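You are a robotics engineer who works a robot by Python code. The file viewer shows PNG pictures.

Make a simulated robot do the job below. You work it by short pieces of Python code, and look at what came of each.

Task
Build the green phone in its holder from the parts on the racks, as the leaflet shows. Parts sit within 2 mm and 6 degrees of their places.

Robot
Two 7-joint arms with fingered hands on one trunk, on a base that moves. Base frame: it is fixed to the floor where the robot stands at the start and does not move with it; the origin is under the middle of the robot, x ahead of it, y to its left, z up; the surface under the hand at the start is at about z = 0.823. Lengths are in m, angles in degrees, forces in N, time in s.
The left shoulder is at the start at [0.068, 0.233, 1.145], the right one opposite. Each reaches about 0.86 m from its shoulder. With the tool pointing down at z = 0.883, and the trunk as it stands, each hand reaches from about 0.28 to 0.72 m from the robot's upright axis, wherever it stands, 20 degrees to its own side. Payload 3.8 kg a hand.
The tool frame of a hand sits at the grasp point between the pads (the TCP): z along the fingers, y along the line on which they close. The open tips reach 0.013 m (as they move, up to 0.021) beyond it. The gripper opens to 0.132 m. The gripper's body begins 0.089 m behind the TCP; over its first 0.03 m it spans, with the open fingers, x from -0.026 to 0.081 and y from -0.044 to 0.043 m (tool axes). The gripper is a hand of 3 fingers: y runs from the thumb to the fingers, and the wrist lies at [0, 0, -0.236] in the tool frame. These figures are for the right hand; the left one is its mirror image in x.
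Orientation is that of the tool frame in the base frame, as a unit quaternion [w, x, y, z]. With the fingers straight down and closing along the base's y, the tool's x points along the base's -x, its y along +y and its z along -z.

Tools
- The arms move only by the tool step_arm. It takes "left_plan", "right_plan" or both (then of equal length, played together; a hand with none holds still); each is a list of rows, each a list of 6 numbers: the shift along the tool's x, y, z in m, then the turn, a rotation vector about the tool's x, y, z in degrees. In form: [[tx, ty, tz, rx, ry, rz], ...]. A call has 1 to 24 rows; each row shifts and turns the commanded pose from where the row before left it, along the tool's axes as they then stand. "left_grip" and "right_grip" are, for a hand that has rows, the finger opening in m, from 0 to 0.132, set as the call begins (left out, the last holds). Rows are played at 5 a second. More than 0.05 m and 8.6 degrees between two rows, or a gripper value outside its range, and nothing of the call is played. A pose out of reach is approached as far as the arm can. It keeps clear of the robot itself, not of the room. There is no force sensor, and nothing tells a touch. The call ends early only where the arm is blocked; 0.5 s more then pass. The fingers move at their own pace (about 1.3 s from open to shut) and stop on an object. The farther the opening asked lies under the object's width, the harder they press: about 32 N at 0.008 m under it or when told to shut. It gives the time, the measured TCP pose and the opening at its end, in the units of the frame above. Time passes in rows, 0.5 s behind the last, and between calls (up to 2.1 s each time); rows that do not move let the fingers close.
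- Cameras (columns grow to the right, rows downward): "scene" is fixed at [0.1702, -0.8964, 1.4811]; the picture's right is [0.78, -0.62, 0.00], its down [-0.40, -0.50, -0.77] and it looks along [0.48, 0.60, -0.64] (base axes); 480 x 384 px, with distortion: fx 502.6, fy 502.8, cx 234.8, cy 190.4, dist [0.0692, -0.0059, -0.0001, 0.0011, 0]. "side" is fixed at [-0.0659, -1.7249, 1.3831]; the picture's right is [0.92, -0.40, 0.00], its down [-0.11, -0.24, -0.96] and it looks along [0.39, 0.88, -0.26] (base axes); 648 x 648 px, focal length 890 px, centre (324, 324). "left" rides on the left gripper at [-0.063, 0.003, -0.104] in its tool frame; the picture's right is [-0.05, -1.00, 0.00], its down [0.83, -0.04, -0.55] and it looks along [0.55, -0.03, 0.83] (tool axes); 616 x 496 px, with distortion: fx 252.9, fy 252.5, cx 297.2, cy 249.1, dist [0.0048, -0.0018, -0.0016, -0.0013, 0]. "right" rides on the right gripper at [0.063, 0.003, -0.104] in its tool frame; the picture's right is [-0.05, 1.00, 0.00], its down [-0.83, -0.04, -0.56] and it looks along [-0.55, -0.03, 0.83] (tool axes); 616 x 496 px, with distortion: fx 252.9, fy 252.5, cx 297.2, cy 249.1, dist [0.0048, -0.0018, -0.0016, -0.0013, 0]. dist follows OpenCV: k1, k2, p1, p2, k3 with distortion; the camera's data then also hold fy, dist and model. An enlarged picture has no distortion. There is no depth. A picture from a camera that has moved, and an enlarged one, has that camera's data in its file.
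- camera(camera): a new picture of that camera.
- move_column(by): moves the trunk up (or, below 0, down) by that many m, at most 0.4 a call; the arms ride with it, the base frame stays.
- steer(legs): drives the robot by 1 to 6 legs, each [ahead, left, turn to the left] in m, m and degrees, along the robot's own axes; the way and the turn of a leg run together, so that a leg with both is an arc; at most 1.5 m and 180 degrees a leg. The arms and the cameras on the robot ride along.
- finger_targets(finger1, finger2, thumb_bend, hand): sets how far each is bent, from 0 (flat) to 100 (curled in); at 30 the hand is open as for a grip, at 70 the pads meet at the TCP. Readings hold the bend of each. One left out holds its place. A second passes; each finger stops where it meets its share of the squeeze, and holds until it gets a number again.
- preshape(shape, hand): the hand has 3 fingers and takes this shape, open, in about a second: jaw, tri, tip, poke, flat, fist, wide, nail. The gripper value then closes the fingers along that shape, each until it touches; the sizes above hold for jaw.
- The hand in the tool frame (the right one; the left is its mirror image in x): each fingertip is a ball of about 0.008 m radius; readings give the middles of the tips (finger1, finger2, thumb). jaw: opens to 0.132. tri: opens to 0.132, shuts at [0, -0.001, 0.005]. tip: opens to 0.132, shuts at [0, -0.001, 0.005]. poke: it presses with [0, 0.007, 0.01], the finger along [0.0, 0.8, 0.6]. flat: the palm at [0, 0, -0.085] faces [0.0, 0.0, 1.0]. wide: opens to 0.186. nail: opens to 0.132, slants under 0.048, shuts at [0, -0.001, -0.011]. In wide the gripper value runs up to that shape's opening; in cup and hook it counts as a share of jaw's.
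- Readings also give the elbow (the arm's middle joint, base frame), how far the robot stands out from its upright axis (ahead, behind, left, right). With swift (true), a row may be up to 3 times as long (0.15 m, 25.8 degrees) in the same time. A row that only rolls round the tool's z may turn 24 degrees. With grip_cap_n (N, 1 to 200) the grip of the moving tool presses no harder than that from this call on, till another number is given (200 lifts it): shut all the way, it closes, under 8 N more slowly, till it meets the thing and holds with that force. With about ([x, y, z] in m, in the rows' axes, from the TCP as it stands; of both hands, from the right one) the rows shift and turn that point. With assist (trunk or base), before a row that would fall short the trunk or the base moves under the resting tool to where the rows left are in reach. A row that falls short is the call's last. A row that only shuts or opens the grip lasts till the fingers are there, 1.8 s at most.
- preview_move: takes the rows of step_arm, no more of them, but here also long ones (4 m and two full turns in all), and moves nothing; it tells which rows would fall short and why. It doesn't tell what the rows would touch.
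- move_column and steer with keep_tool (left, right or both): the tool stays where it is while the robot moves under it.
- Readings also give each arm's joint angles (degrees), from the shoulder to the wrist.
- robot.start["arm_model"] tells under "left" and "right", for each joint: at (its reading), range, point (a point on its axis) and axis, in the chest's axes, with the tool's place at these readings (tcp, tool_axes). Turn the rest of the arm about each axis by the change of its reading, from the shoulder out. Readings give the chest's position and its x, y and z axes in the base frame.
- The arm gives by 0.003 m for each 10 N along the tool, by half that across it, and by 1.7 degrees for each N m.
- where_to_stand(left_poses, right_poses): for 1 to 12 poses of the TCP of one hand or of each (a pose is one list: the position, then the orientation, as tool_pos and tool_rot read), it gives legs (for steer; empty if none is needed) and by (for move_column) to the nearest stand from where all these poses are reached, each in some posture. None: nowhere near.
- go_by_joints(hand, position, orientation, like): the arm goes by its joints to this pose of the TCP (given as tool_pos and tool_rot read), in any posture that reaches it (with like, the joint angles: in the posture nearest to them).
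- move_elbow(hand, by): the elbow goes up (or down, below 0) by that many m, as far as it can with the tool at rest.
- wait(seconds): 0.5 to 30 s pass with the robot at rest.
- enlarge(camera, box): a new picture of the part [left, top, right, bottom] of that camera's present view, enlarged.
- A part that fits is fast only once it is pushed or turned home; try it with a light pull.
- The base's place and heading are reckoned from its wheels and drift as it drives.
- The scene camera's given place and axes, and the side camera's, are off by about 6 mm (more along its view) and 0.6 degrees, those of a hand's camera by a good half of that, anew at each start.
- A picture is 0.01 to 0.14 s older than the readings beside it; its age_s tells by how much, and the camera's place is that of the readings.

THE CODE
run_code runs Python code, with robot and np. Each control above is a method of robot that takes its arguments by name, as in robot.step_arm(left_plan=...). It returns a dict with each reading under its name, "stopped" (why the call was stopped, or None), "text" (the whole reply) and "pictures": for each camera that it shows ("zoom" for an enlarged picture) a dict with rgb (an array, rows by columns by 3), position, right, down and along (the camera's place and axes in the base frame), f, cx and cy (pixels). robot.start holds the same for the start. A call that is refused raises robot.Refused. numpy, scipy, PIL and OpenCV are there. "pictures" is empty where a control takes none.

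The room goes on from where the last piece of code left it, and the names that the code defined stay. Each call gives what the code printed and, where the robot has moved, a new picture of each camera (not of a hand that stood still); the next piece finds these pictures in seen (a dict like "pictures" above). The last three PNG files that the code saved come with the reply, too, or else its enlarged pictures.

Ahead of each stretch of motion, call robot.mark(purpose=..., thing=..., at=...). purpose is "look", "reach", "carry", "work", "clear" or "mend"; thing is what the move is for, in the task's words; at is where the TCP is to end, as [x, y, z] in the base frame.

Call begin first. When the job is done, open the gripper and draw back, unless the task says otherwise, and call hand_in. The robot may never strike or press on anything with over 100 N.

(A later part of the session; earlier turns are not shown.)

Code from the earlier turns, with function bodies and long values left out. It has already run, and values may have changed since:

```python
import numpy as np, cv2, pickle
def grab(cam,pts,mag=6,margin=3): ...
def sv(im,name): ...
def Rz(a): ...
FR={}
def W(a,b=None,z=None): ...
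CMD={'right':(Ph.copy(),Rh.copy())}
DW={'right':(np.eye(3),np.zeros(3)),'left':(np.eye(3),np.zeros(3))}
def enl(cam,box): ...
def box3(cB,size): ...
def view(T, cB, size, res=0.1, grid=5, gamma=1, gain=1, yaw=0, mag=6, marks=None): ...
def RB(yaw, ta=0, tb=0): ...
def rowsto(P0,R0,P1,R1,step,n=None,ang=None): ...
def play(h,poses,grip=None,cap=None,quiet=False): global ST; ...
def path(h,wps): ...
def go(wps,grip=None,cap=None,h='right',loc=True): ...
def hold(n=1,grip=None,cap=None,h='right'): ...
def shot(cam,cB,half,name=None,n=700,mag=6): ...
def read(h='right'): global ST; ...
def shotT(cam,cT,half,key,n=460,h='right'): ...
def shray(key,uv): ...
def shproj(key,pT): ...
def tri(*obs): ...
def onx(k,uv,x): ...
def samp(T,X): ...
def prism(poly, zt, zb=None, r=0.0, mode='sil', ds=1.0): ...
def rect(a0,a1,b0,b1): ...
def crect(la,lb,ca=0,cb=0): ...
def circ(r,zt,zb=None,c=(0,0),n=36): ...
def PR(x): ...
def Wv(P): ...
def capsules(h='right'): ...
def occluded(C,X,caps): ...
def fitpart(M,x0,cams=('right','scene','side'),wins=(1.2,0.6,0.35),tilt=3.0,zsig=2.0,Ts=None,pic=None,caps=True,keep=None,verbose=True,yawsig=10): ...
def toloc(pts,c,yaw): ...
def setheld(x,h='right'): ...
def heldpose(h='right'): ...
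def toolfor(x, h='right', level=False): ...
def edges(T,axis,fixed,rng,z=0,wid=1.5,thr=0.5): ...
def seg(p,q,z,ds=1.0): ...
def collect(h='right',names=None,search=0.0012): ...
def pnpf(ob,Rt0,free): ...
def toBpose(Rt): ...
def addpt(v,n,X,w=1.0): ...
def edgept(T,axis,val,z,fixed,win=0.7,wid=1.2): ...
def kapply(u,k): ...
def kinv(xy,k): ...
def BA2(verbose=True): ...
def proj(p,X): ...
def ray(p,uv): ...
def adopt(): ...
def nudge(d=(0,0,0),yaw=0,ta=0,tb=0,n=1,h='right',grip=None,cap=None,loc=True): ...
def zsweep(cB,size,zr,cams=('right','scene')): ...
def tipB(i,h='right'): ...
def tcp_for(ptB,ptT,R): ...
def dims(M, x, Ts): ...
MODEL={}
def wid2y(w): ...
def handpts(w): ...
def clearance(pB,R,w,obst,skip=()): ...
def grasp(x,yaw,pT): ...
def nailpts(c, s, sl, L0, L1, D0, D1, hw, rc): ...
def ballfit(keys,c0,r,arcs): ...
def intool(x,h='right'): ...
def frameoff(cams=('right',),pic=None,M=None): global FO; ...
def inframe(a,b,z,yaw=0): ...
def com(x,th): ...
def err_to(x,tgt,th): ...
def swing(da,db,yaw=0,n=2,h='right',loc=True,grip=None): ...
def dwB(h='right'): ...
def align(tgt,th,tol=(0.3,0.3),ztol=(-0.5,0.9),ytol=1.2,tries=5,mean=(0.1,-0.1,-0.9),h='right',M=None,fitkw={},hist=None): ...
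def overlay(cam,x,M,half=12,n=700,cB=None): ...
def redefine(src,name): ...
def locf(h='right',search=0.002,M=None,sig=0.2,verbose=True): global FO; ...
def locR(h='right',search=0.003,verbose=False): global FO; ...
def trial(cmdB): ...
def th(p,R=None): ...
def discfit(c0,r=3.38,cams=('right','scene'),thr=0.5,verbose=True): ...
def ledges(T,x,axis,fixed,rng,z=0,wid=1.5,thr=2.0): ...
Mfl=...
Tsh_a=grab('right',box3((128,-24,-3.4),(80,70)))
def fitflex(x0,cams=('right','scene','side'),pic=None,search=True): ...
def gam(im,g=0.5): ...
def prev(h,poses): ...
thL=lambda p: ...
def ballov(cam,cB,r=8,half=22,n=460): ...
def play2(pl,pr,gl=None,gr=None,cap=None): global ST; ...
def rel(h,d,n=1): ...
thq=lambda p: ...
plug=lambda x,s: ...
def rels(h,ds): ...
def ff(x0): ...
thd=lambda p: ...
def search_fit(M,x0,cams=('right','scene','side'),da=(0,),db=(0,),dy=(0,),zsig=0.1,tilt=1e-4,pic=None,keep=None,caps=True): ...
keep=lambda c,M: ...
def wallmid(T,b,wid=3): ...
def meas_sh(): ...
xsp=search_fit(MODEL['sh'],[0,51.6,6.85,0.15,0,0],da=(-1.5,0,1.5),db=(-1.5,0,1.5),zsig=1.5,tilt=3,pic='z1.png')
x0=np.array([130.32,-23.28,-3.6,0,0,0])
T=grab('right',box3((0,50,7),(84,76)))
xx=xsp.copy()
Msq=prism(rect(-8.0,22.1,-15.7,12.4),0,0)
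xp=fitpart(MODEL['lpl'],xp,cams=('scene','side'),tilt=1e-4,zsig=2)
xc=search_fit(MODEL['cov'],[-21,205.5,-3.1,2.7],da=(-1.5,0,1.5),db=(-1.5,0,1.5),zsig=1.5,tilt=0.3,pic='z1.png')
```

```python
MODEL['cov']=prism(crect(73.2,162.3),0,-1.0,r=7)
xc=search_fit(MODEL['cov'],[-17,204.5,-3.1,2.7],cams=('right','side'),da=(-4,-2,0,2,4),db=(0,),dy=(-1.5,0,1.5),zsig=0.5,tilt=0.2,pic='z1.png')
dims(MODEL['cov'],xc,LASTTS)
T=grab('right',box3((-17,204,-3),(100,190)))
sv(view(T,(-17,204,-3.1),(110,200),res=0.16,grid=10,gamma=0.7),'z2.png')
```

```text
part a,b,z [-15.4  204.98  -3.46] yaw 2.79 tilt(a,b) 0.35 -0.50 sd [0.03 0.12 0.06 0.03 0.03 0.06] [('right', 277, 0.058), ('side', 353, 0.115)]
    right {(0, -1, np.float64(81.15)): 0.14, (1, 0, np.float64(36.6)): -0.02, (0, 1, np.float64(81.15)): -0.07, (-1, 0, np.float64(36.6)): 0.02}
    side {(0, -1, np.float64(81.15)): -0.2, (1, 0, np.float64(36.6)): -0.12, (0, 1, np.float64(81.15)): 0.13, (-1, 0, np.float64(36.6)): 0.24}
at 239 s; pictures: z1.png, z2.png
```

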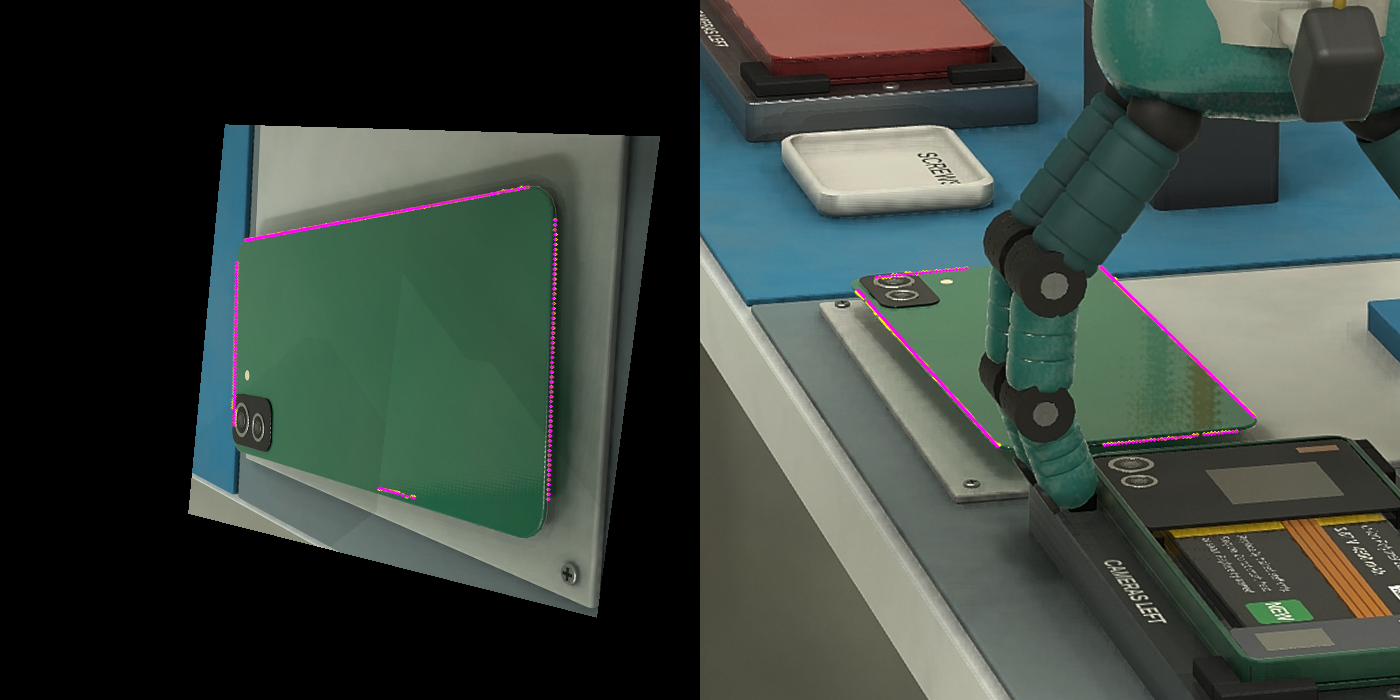

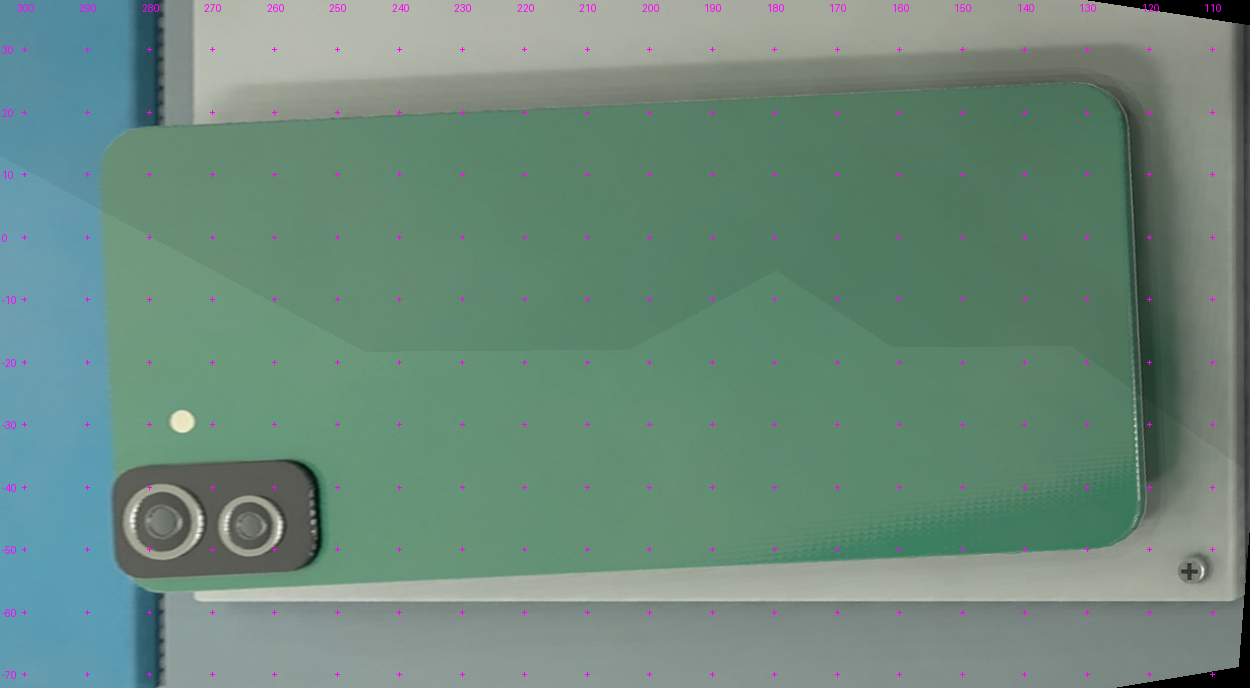

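```python
Rq=RB(90.3,0,0); THq=np.array([0,-53.3,4.0]); thq=lambda p:tcp_for(p,THq,Rq)
DW['right']=(np.eye(3),Rz(FR['yaw'])@np.array([-1.2,1.0,-0.8])/1000)
robot.mark(purpose='work',thing='upper shield plate',at=[float(v) for v in W(thq((0,51,14)))])
go([((-1,46.3,29),RB(90.4,0,1.7),8),(thq((25,48,25)),Rq,15),(thq((3,50,21)),Rq,23),(thq((0,50,17)),Rq,5),(thq((0,50,13.3)),Rq,1.9),(thq((0,51.5,13.3)),Rq,0.8),(thq((0,51.5,10.7)),Rq,1.4)],loc=False)
loc2(search=0.004); print(tipB(2))
xq=fitpart(Msq,[-0.2,51.5,6.8,0,0,0],tilt=1e-4,zsig=0.05,wins=(1.2,0.6,0.35),pic='z1.png')
sv(np.hstack([gam(shot('side',(0,45,7),42)),gam(shot('right',(0,50,7),44))]),'z2.png')
```

```text
t 242.0 stop None B [-54.27  50.19  18.85] cmd [-52.1   50.22  15.5 ] roterr [ 0.8  -0.2   0.39] w 0.0869 bend [43.0, 44.0, 44.0] tips [[0.0118, 0.0513, 0.0051], [-0.0115, 0.0516, 0.0046], [-0.0001, -0.0533, 0.004]] q [93.1, 76.2, -75.2, 114.3, -90.3, 79.2, 65.5] chest [0.0261, -0.0004, 1.122]
true TCP B [-53.25  51.61  18.3 ] yaw 90.00 tilt(b,a) -0.78 0.10 | true-cmd [-1.16  1.39  2.8 ] | sd [0.04 0.04 0.14] B1:0.5 L2:0.3 L3:0.5 C1:0.2 C2:0.5 T1:0.3 T2:0.7
[ 0.09524473 51.7219873  15.03334461]
part a,b,z [ 0.12 51.73  6.72] yaw -0.06 tilt(a,b) 0.00 0.00 sd [0.05 0.06 0.08 0.14 0.   0.  ] [('right', 77, 0.011), ('scene', 88, 0.03), ('side', 92, 0.052)]
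at 242 s; pictures: scene, right, side, z1.png, z2.png
```

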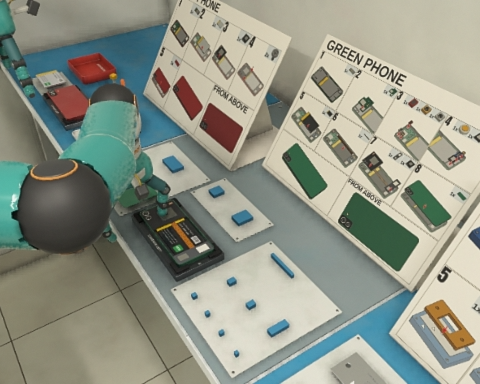

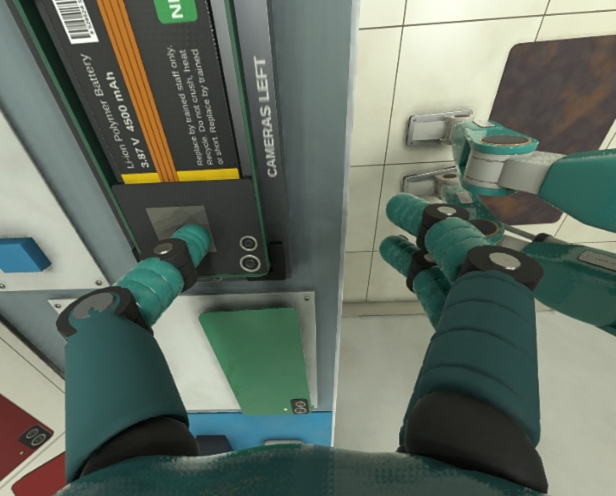

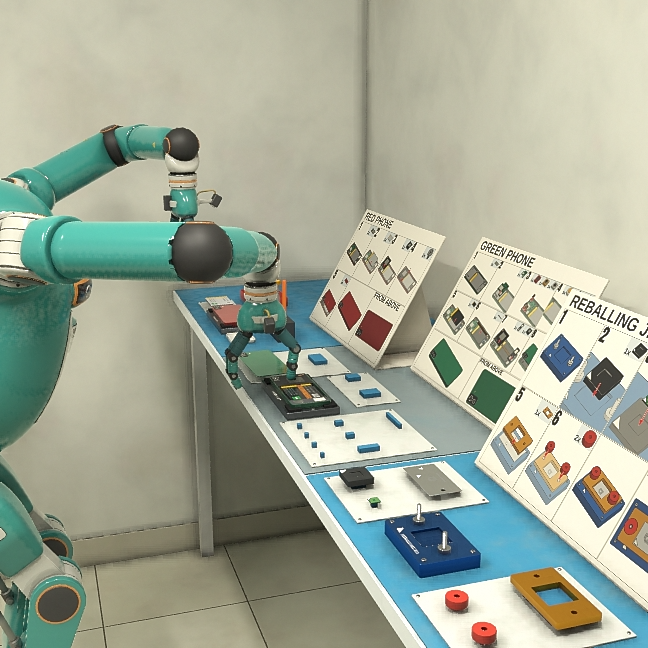

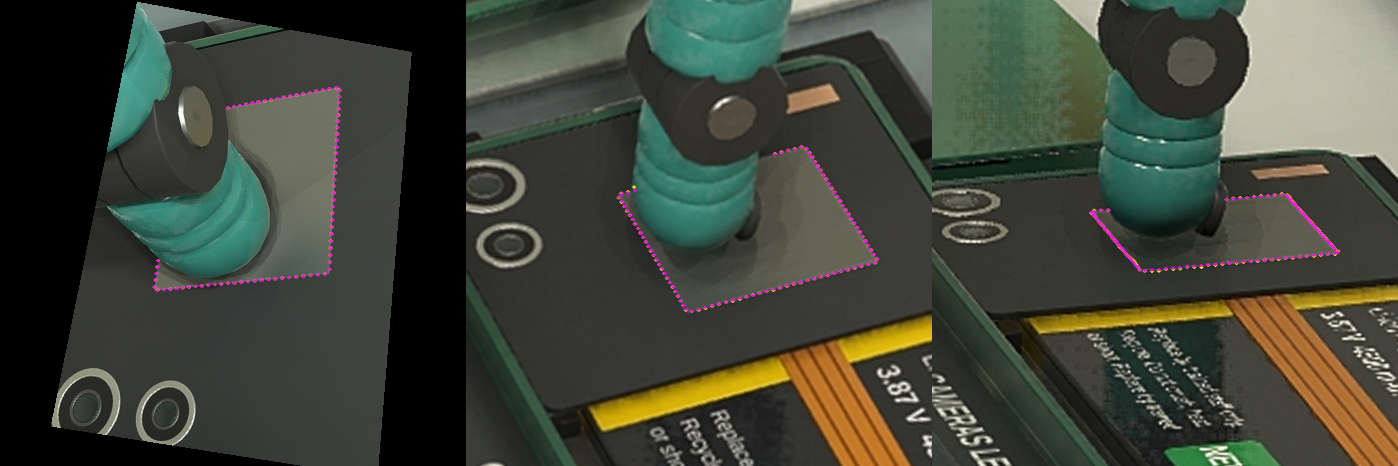

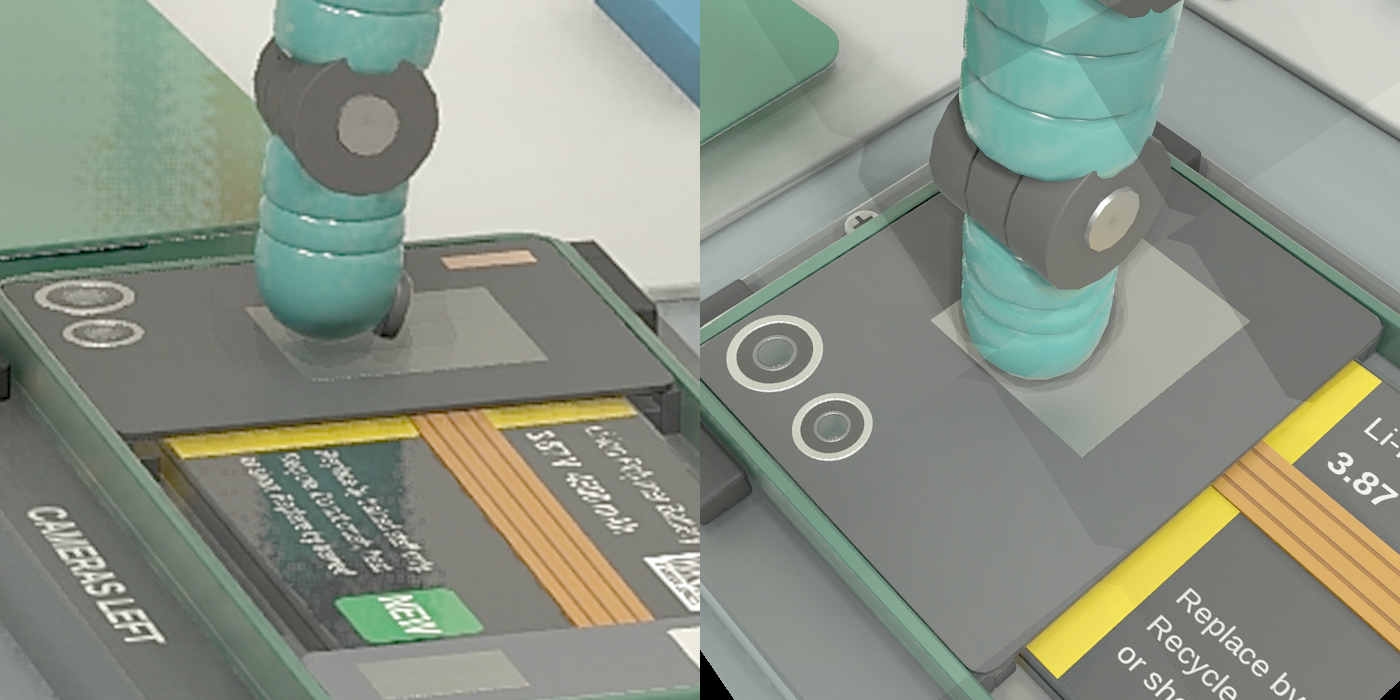

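```python
x0=np.array([130.32,-23.28,-3.6,0,0,0])
print('copper a',ledges(Tsh_a,x0,0,22,(15,33),wid=0.7),'| b',ledges(Tsh_a,x0,1,26,(17,28),wid=2))
for nm,M in (('lens1',circ(5.7,0,c=(-25.6,21.2))),('lens2',circ(4.6,0,c=(-27.0,7.3)))):
    pass
def mark_z(M,x0,name,cams=('right','scene','side'),Ts=None):
    c=M[:,:2].mean(0); M2=M.copy(); M2[:,:2]-=c; x=np.array(x0,float); x[:3]=PR(x)@np.r_[c,0]+x[:3]
    xx=fitpart(M2,x,cams=cams,tilt=1e-4,zsig=3,wins=(0.8,0.5,0.3),yawsig=0.05,verbose=False,Ts=Ts)
    print(name,np.round(xx[:3],2),[(d[0],len(d[1]),round(float(np.median(np.abs(((d[1]@PR(xx).T+xx[:3]-d[2])*d[3]).sum(1)))),3)) for d in LASTD if len(d[1])]); return xx
T=grab('right',box3((0,50,7),(84,76)))
xs0=np.array([0.12,51.73,6.8,-0.03,0,0])
print('copper a',ledges(T,xs0,0,22,(15,33),wid=0.7),'| b',ledges(T,xs0,1,26,(17,28),wid=2))
print('lens1',ledges(T,xs0,0,21.2,(-33,-18),wid=0.3),'|',ledges(T,xs0,1,-25.6,(13,28),wid=0.3))
print('lens2',ledges(T,xs0,0,7.3,(-33,-20),wid=0.3),'|',ledges(T,xs0,1,-27,(1,14),wid=0.3))
```

```text
copper a slope 0.37: 20.13(10.0) 31.26(10.1) | b slope 2.09: 20.45(5.3) 24.65(5.3)
copper a slope 0.71: 19.26(3.1) 27.81(2.2) | b slope 0.75: 17.66(2.7) 24.62(2.2) 26.96(2.0)
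lens1 slope 0.29: -31.62(19.2) -30.36(20.4) -28.41(8.5) -27.87(6.0) -27.60(2.3) -23.43(6.4) -22.89(7.1) -20.91(20.4) -19.62(16.1) | slope 0.73: 15.61(19.7) 15.97(6.1) 16.93(17.9) 18.79(12.3) 19.18(4.4) 19.42(6.6) 23.89(6.6) 24.43(7.9) 26.38(17.8) 26.71(4.0) 27.73(13.9)
lens2 slope 0.28: -31.74(18.9) -30.69(19.4) -29.13(9.5) -28.71(6.7) -25.23(5.3) -24.78(7.5) -23.22(21.0) -22.14(16.3) | slope 0.62: 2.92(22.2) 3.28(7.2) 4.03(17.5) 5.59(13.1) 5.95(8.5) 9.64(8.3) 10.00(8.8) 11.53(22.6) 11.89(6.3) 12.70(15.0)
at 242 s; pictures: 6209_zoom.png, 6210_zoom.png, 6211_zoom.png
```

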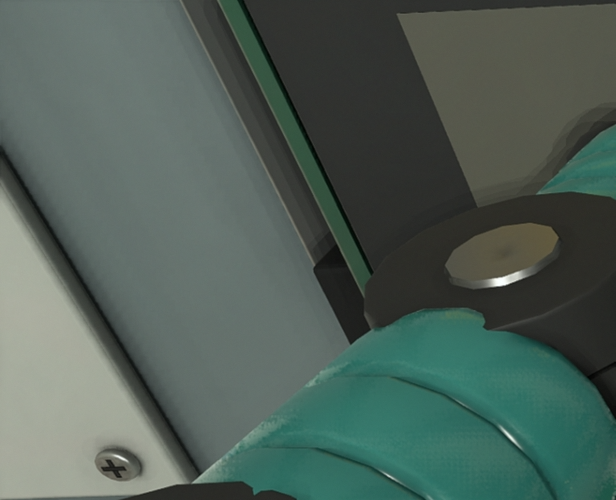

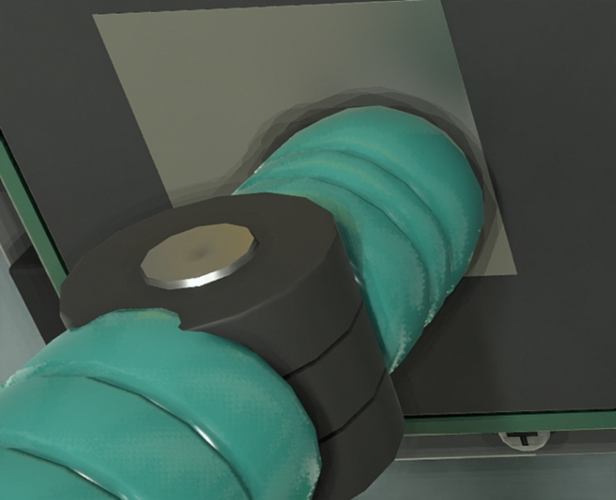

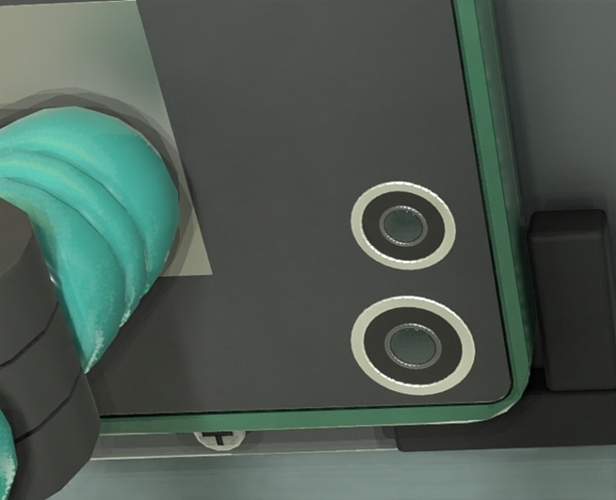

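```python
Ml1=circ(6.0,0,c=(-25.63,21.6),n=40); Ml2=circ(4.8,0,c=(-26.95,7.75),n=40); Mcu=prism(rect(20.1,31.2,20.4,24.65),0,0,ds=0.4)
for nm,M,cams in (('lens1',Ml1,('right','side')),('lens2',Ml2,('right','side')),('square',Msq,('right','side')),('lens1',Ml1,('scene','side')),('lens2',Ml2,('scene','side')),('square',Msq,('scene','side')),('copper',Mcu,('scene','side'))):
    mark_z(M,xs0,nm+str(cams),cams)
sv(np.hstack([gam(shot('side',(31,24,6),6)),gam(shot('side',(31,-52,6),6))]),'z1.png')
sv(np.hstack([gam(shot('right',(31,24,6),6)),gam(shot('right',(-31,24,6),6))]),'z2.png')
sv(np.hstack([gam(shot('side',(5,23,6),8)),gam(shot('right',(5,23,6),8))]),'z3.png')
```

```text
lens1('right', 'side') [-25.51  73.32   6.87] [('right', 40, 0.038), ('side', 40, 0.105)]
lens2('right', 'side') [-26.84  59.54   6.84] [('right', 40, 0.037), ('side', 40, 0.124)]
square('right', 'side') [ 7.18 50.09  6.68] [('right', 77, 0.009), ('side', 91, 0.062)]
lens1('scene', 'side') [-25.57  73.21   6.88] [('scene', 40, 0.121), ('side', 40, 0.125)]
lens2('scene', 'side') [-26.81  59.41   6.86] [('scene', 40, 0.137), ('side', 40, 0.13)]
square('scene', 'side') [ 7.26 50.    6.68] [('scene', 88, 0.04), ('side', 92, 0.045)]
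copper('scene', 'side') [25.83 74.08  6.72] [('scene', 28, 0.028), ('side', 62, 0.044)]
at 242 s; pictures: z1.png, z2.png, z3.png
```

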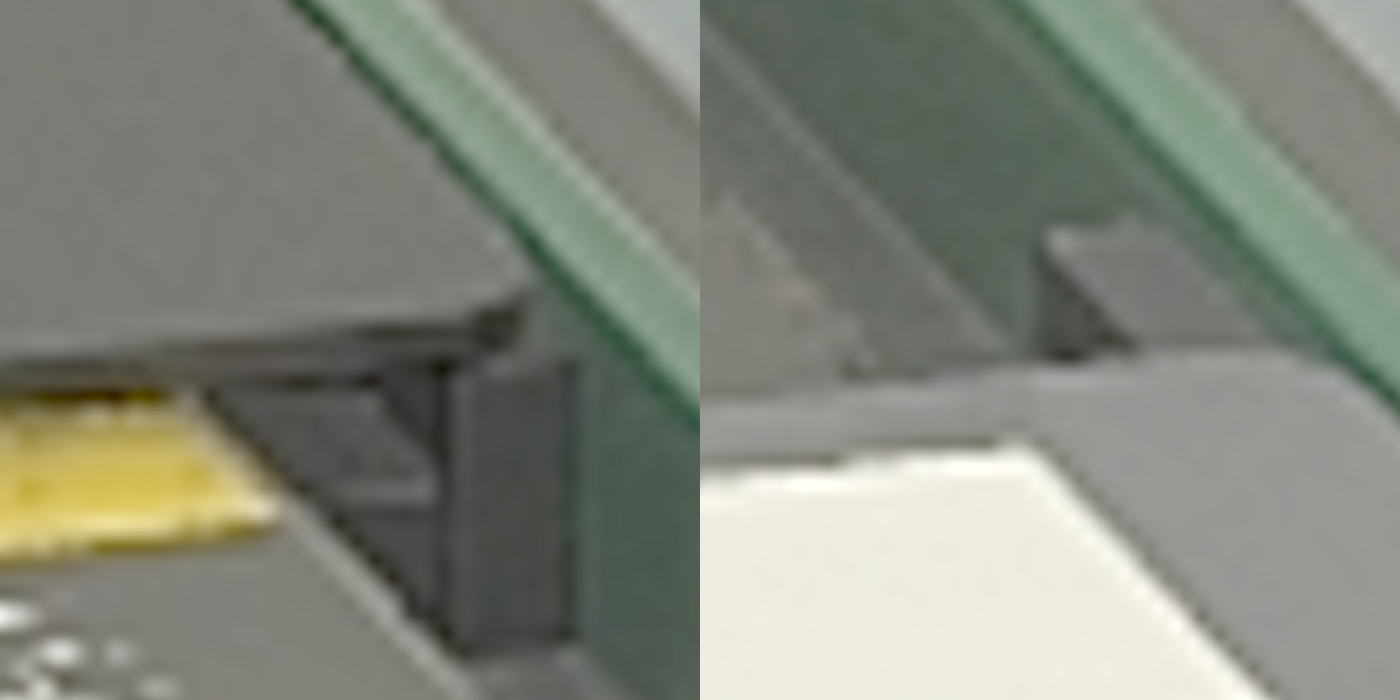

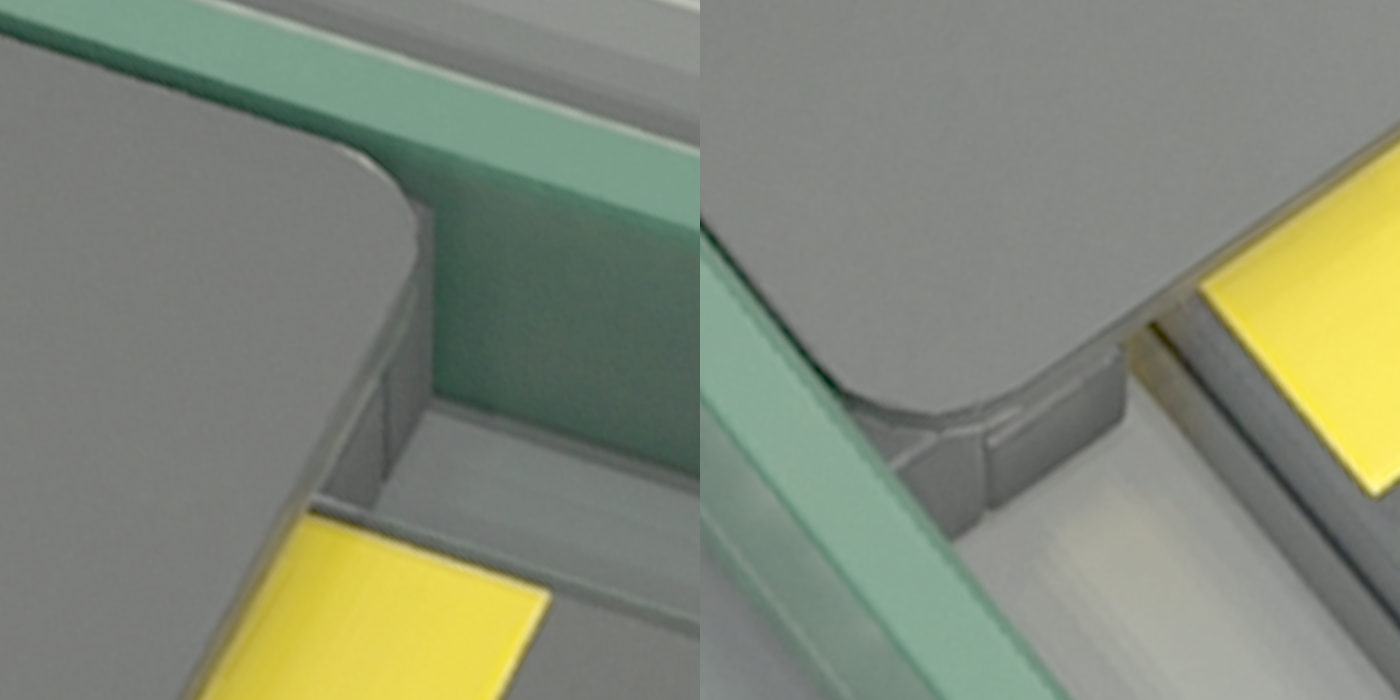

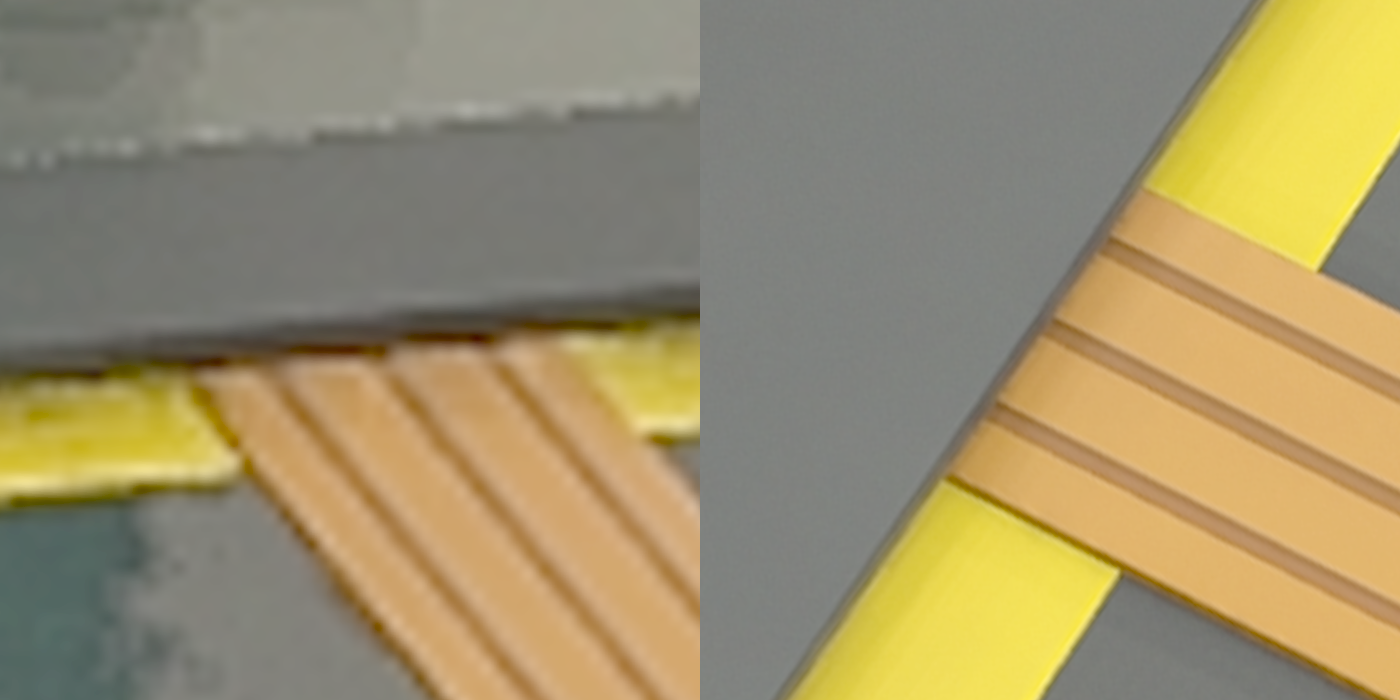

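```python
keep=lambda c,M:(M[:,1]>-42)&(M[:,1]<28)
xf2=fitpart(Mfl,[5.23,-8.9,5.3,-0.97,0,0],cams=('right','scene','side'),tilt=1e-4,zsig=0.05,wins=(0.8,0.5,0.3),keep=keep); print(plug(xf2,-1),plug(xf2,1))
T=grab('right',box3((0,-15,7),(84,80))); print([(b,wallmid(T,b)) for b in (-40,-20,0,15)])
for b in (-38,-10,18): print(b,edges(T,0,b,(-1,12),z=5.3,thr=4))
```

```text
part a,b,z [ 5.4  -8.9   5.29] yaw -0.93 tilt(a,b) 0.00 0.00 sd [0.06 3.33 0.04 0.09 0.   0.  ] [('right', 76, 0.111), ('scene', 92, 0.041), ('side', 92, 0.07)]
[  4.54403232 -61.89582461   5.29462518] [ 6.25658028 44.09034043  5.29462519]
[(-40, (0.0, 67.2)), (-20, (0.17, 69.7)), (0, (0.14, 69.68)), (15, (0.13, 69.7))]
-38 slope 0.55: 0.35(26.4) 1.97(9.7) 2.60(11.9) 4.58(9.8) 5.18(11.7) 7.19(9.0) 7.82(11.2) 9.38(18.9)
-10 slope 0.55: 0.80(21.3) 2.45(8.9) 3.05(12.1) 5.06(9.0) 5.66(12.0) 7.67(9.0) 8.27(11.4) 9.86(17.1)
18 slope 0.55: 1.28(17.5) 2.90(8.5) 3.50(10.8) 5.51(8.9) 6.11(10.5) 8.12(8.7) 8.72(10.4) 10.31(11.5)
at 242 s; pictures: 6272_zoom.png, 6273_zoom.png, 6274_zoom.png
```

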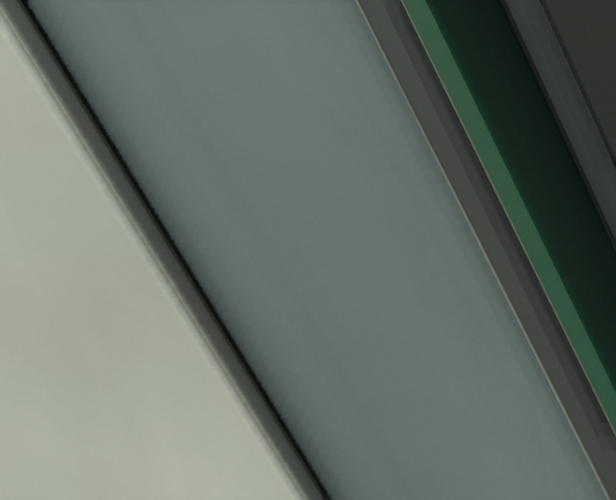

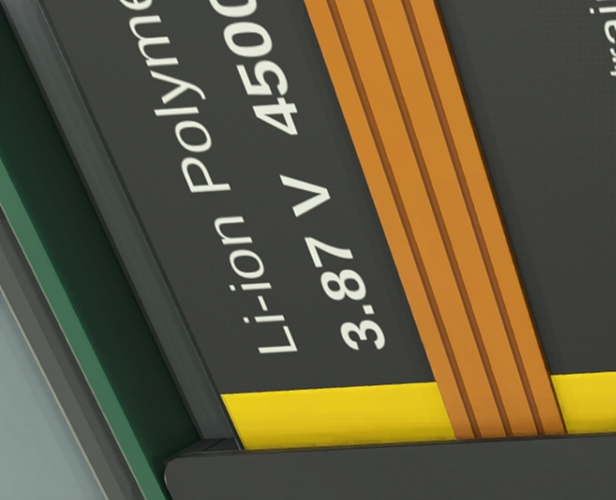

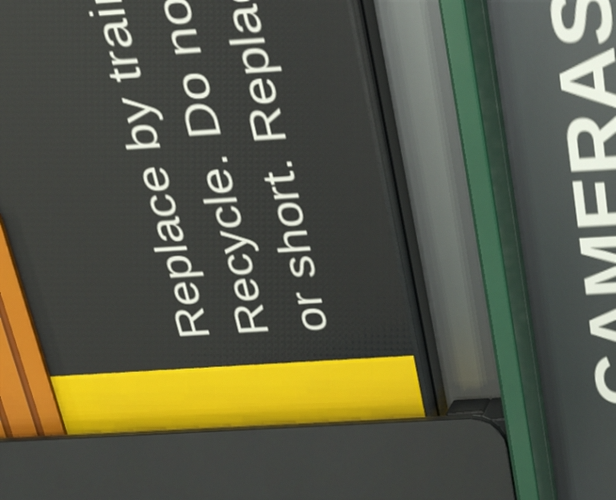

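```python
DW['right']=(np.eye(3),Rz(FR['yaw'])@np.array([-1.2,1.0,-0.8])/1000)
Rv=RB(92.8,0,1.0)
robot.mark(purpose='reach',thing='back cover',at=[float(v) for v in W((-15.9,205,0))])
P,R=CMD['right']; first=[(P+[0,0,dz],R) for dz in (0.002,0.005,0.011)]
CM=CMD['right']; CMD['right']=first[-1]
rest=path('right',[((-48,72,36),RB(90.6,0,0.2),26),((-24,175,32),Rv,40),((-17,201,21),Rv,30),((-15.9,205,14),Rv,9)])
CMD['right']=CM
print(prev('right',first+rest)[:150])
play('right',first+rest,grip=0.083)
loc2(pic='z3.png')
MODEL['cov']=prism(crect(74.4,163.3),-0.15,-1.0,r=7)
xc=search_fit(MODEL['cov'],[-15.9,205,-3.1,2.75],cams=('right','side','scene'),da=(-1,0,1),db=(-1,0,1),zsig=0.5,tilt=0.1,pic='z1.png')
dims(MODEL['cov'],xc,LASTTS); print(intool(xc),[np.round(tipB(i),1) for i in range(3)])
```

```text
every row is in reach
right fingertips at the last pose, as now bent (base frame): [[0.459, -0.104, 0.849], [0.46, -0.08, 0.849], [0.565, -0.098, 0.84
t 244.2 stop None B [-17.24 204.33  14.55] cmd [-14.7 204.   14.8] roterr [-0.14 -0.08  0.29] w 0.0808 bend [45.0, 45.0, 47.0] tips [[0.0121, 0.0487, 0.0065], [-0.0117, 0.0496, 0.005], [0.0007, -0.0503, 0.0035]] q [100.7, 48.8, -76.7, 93.7, -90.1, 84.1, 69.9] chest [0.0256, -0.0013, 1.1214]
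true TCP B [-16.5  205.49  13.12] yaw 92.75 tilt(b,a) 0.99 -0.03 | true-cmd [-1.8   1.49 -1.68] | sd [0.11 0.18 0.19] L2:0.0 C1:0.3 C2:0.3
part a,b,z [-16.13 204.95  -2.62] yaw 2.73 tilt(a,b) -0.16 0.01 sd [0.02 0.03 0.03 0.02 0.02 0.06] [('right', 414, 0.04), ('side', 313, 0.157), ('scene', 249, 0.071)]
    right {(0, -1, np.float64(81.65)): 0.02, (1, 0, np.float64(37.2)): 0.02, (0, 1, np.float64(81.65)): -0.04, (-1, 0, np.float64(37.2)): 0.0}
    side {(0, -1, np.float64(81.65)): 0.24, (1, 0, np.float64(37.2)): -0.38, (0, 1, np.float64(81.65)): 0.06, (-1, 0, np.float64(37.2)): -0.13}
    scene {(0, -1, np.float64(81.65)): 0.34, (1, 0, np.float64(37.2)): -0.01, (0, 1, np.float64(81.65)): -0.02, (-1, 0, np.float64(37.2)): 0.44}
[ 0.56 -0.61 15.74] [array([-64.7, 191.1,   7.5]), array([-66.7, 214.8,   9. ]), array([ 33.7, 207.2,   8.7])]
at 244 s; pictures: scene, right, side, z3.png, z1.png
```

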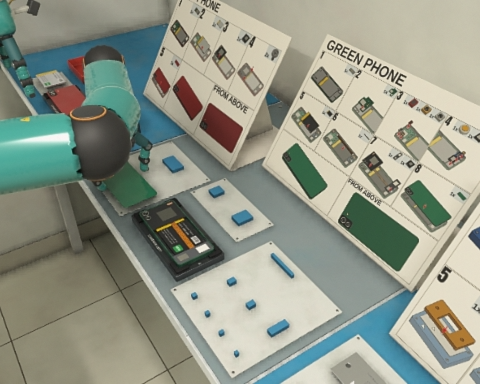

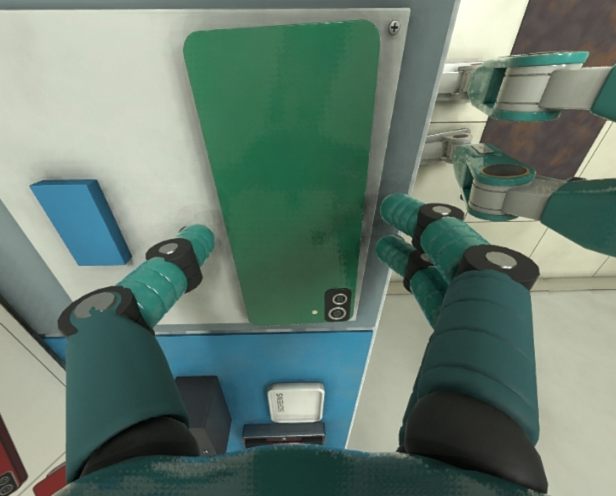

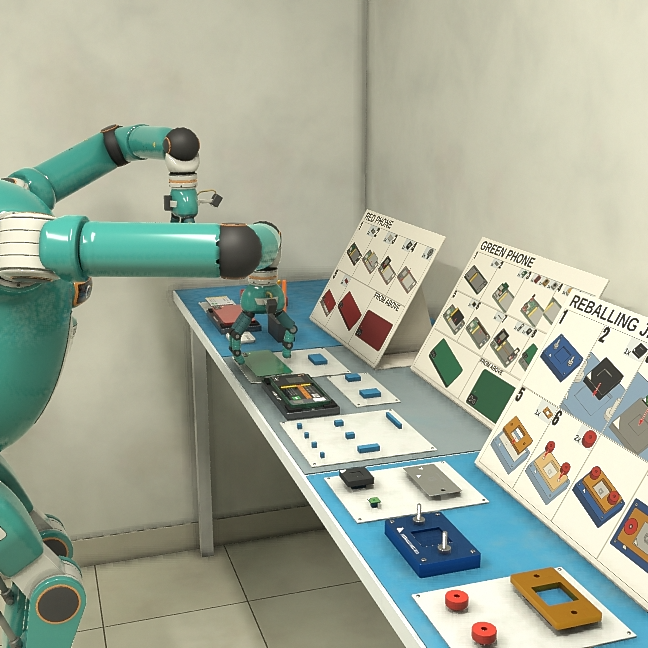

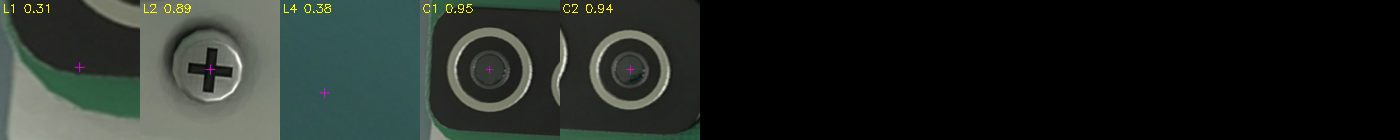

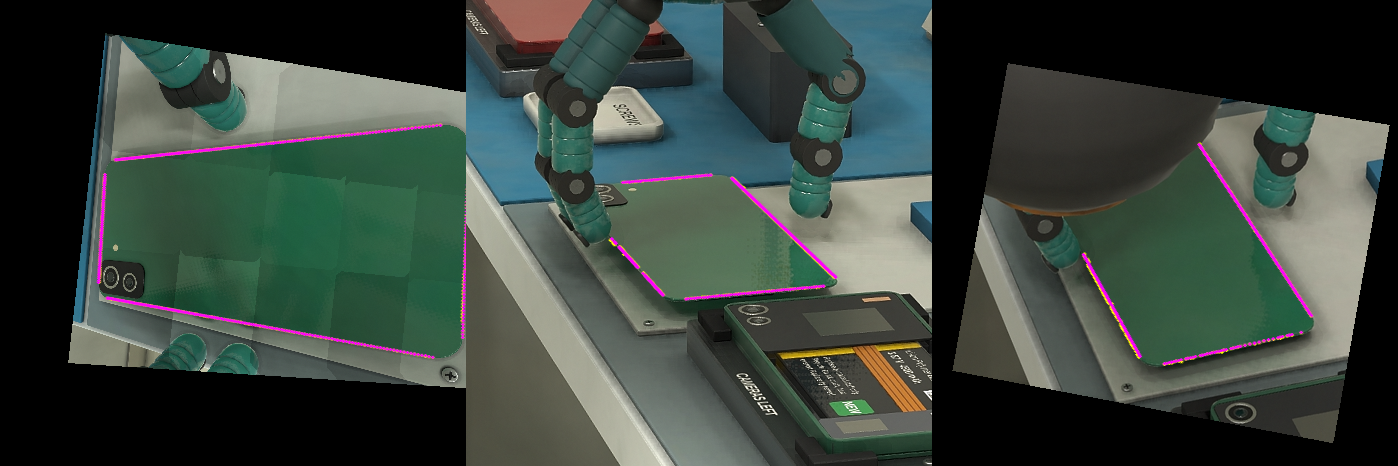

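```python
print([np.round(tipB(i),1) for i in range(3)])
a=robot.camera(camera='right')['pictures']['right']['rgb']; b=robot.camera(camera='scene')['pictures']['scene']['rgb']
sv(cv2.resize(a,None,fx=2,fy=2,interpolation=cv2.INTER_CUBIC),'z1.png')
sv(np.hstack([shot('scene',(-16,205,0),110),shot('side',(-16,205,0),110)]),'z2.png')
```

```text
[array([-64.7, 191.1,   7.5]), array([-66.7, 214.8,   9. ]), array([ 33.7, 207.2,   8.7])]
at 244 s; pictures: z1.png, z2.png
```

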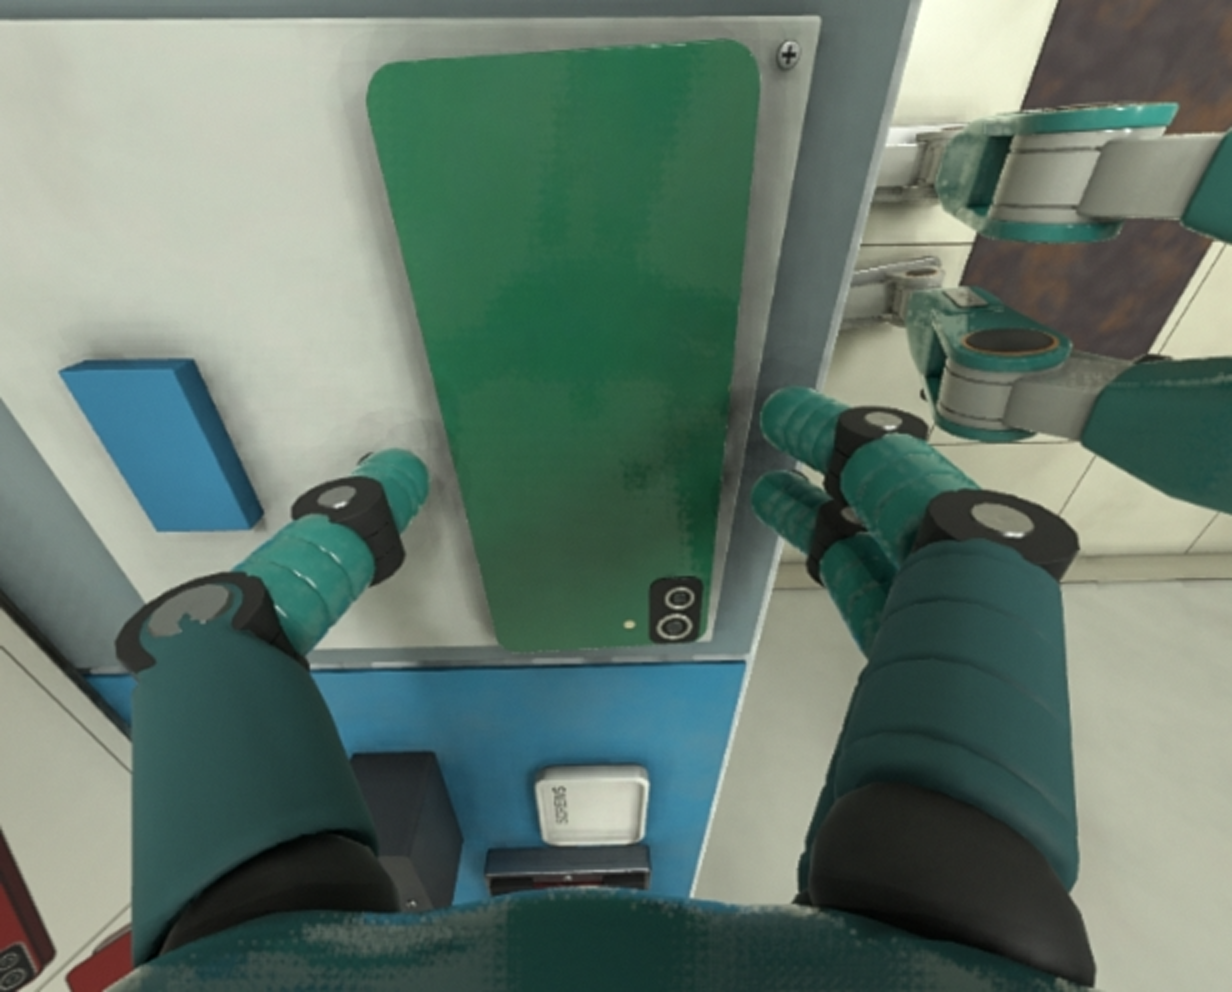

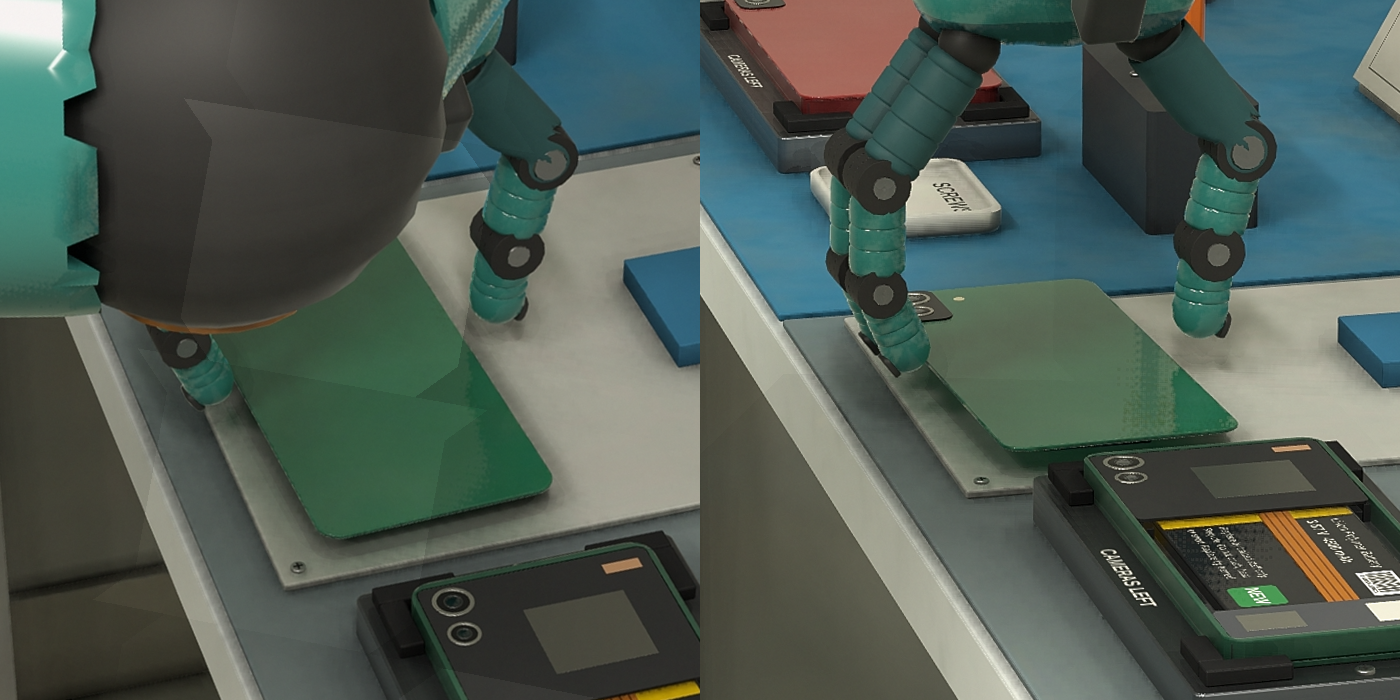

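```python
play('right',rels('right',[(0,0,-6),(0,0,-10.5),(0,0,-12.4)]))
loc2(pic=None)
print([np.round(tipB(i),1) for i in range(3)])
x_=fitpart(MODEL['cov'],xc,tilt=0.3,zsig=0.5,pic='z1.png'); print(intool(x_))
sv(np.hstack([shot('side',(-58,203,-4),30),shot('side',(28,207,-4),30)]),'z2.png')
```

```text
t 245.0 stop None B [-16.81 203.06   2.65] cmd [-14.7 204.    2.4] roterr [-0.14 -0.08  0.13] w 0.0808 bend [45.0, 45.0, 47.0] tips [[0.0121, 0.0487, 0.0065], [-0.0117, 0.0496, 0.005], [0.0007, -0.0503, 0.0035]] q [99.6, 48.5, -77.2, 93.4, -91.0, 83.1, 69.7] chest [0.0257, -0.0011, 1.1214]
true TCP B [-16.09 204.32   1.76] yaw 92.76 tilt(b,a) 0.99 0.07 | true-cmd [-1.39  0.32 -0.64] | sd [0.08 0.15 0.2 ] L2:0.1 C1:0.7 C2:0.8
[array([-64.3, 189.9,  -3.9]), array([-66.3, 213.6,  -2.4]), array([ 34.1, 206. ,  -2.6])]
part a,b,z [-16.11 204.92  -2.64] yaw 2.70 tilt(a,b) -0.16 0.04 sd [0.02 0.02 0.02 0.01 0.02 0.07] [('right', 414, 0.025), ('scene', 245, 0.122), ('side', 323, 0.141)]
[-0.59 -0.08  4.4 ]
at 245 s; pictures: scene, right, side, z1.png, z2.png
```

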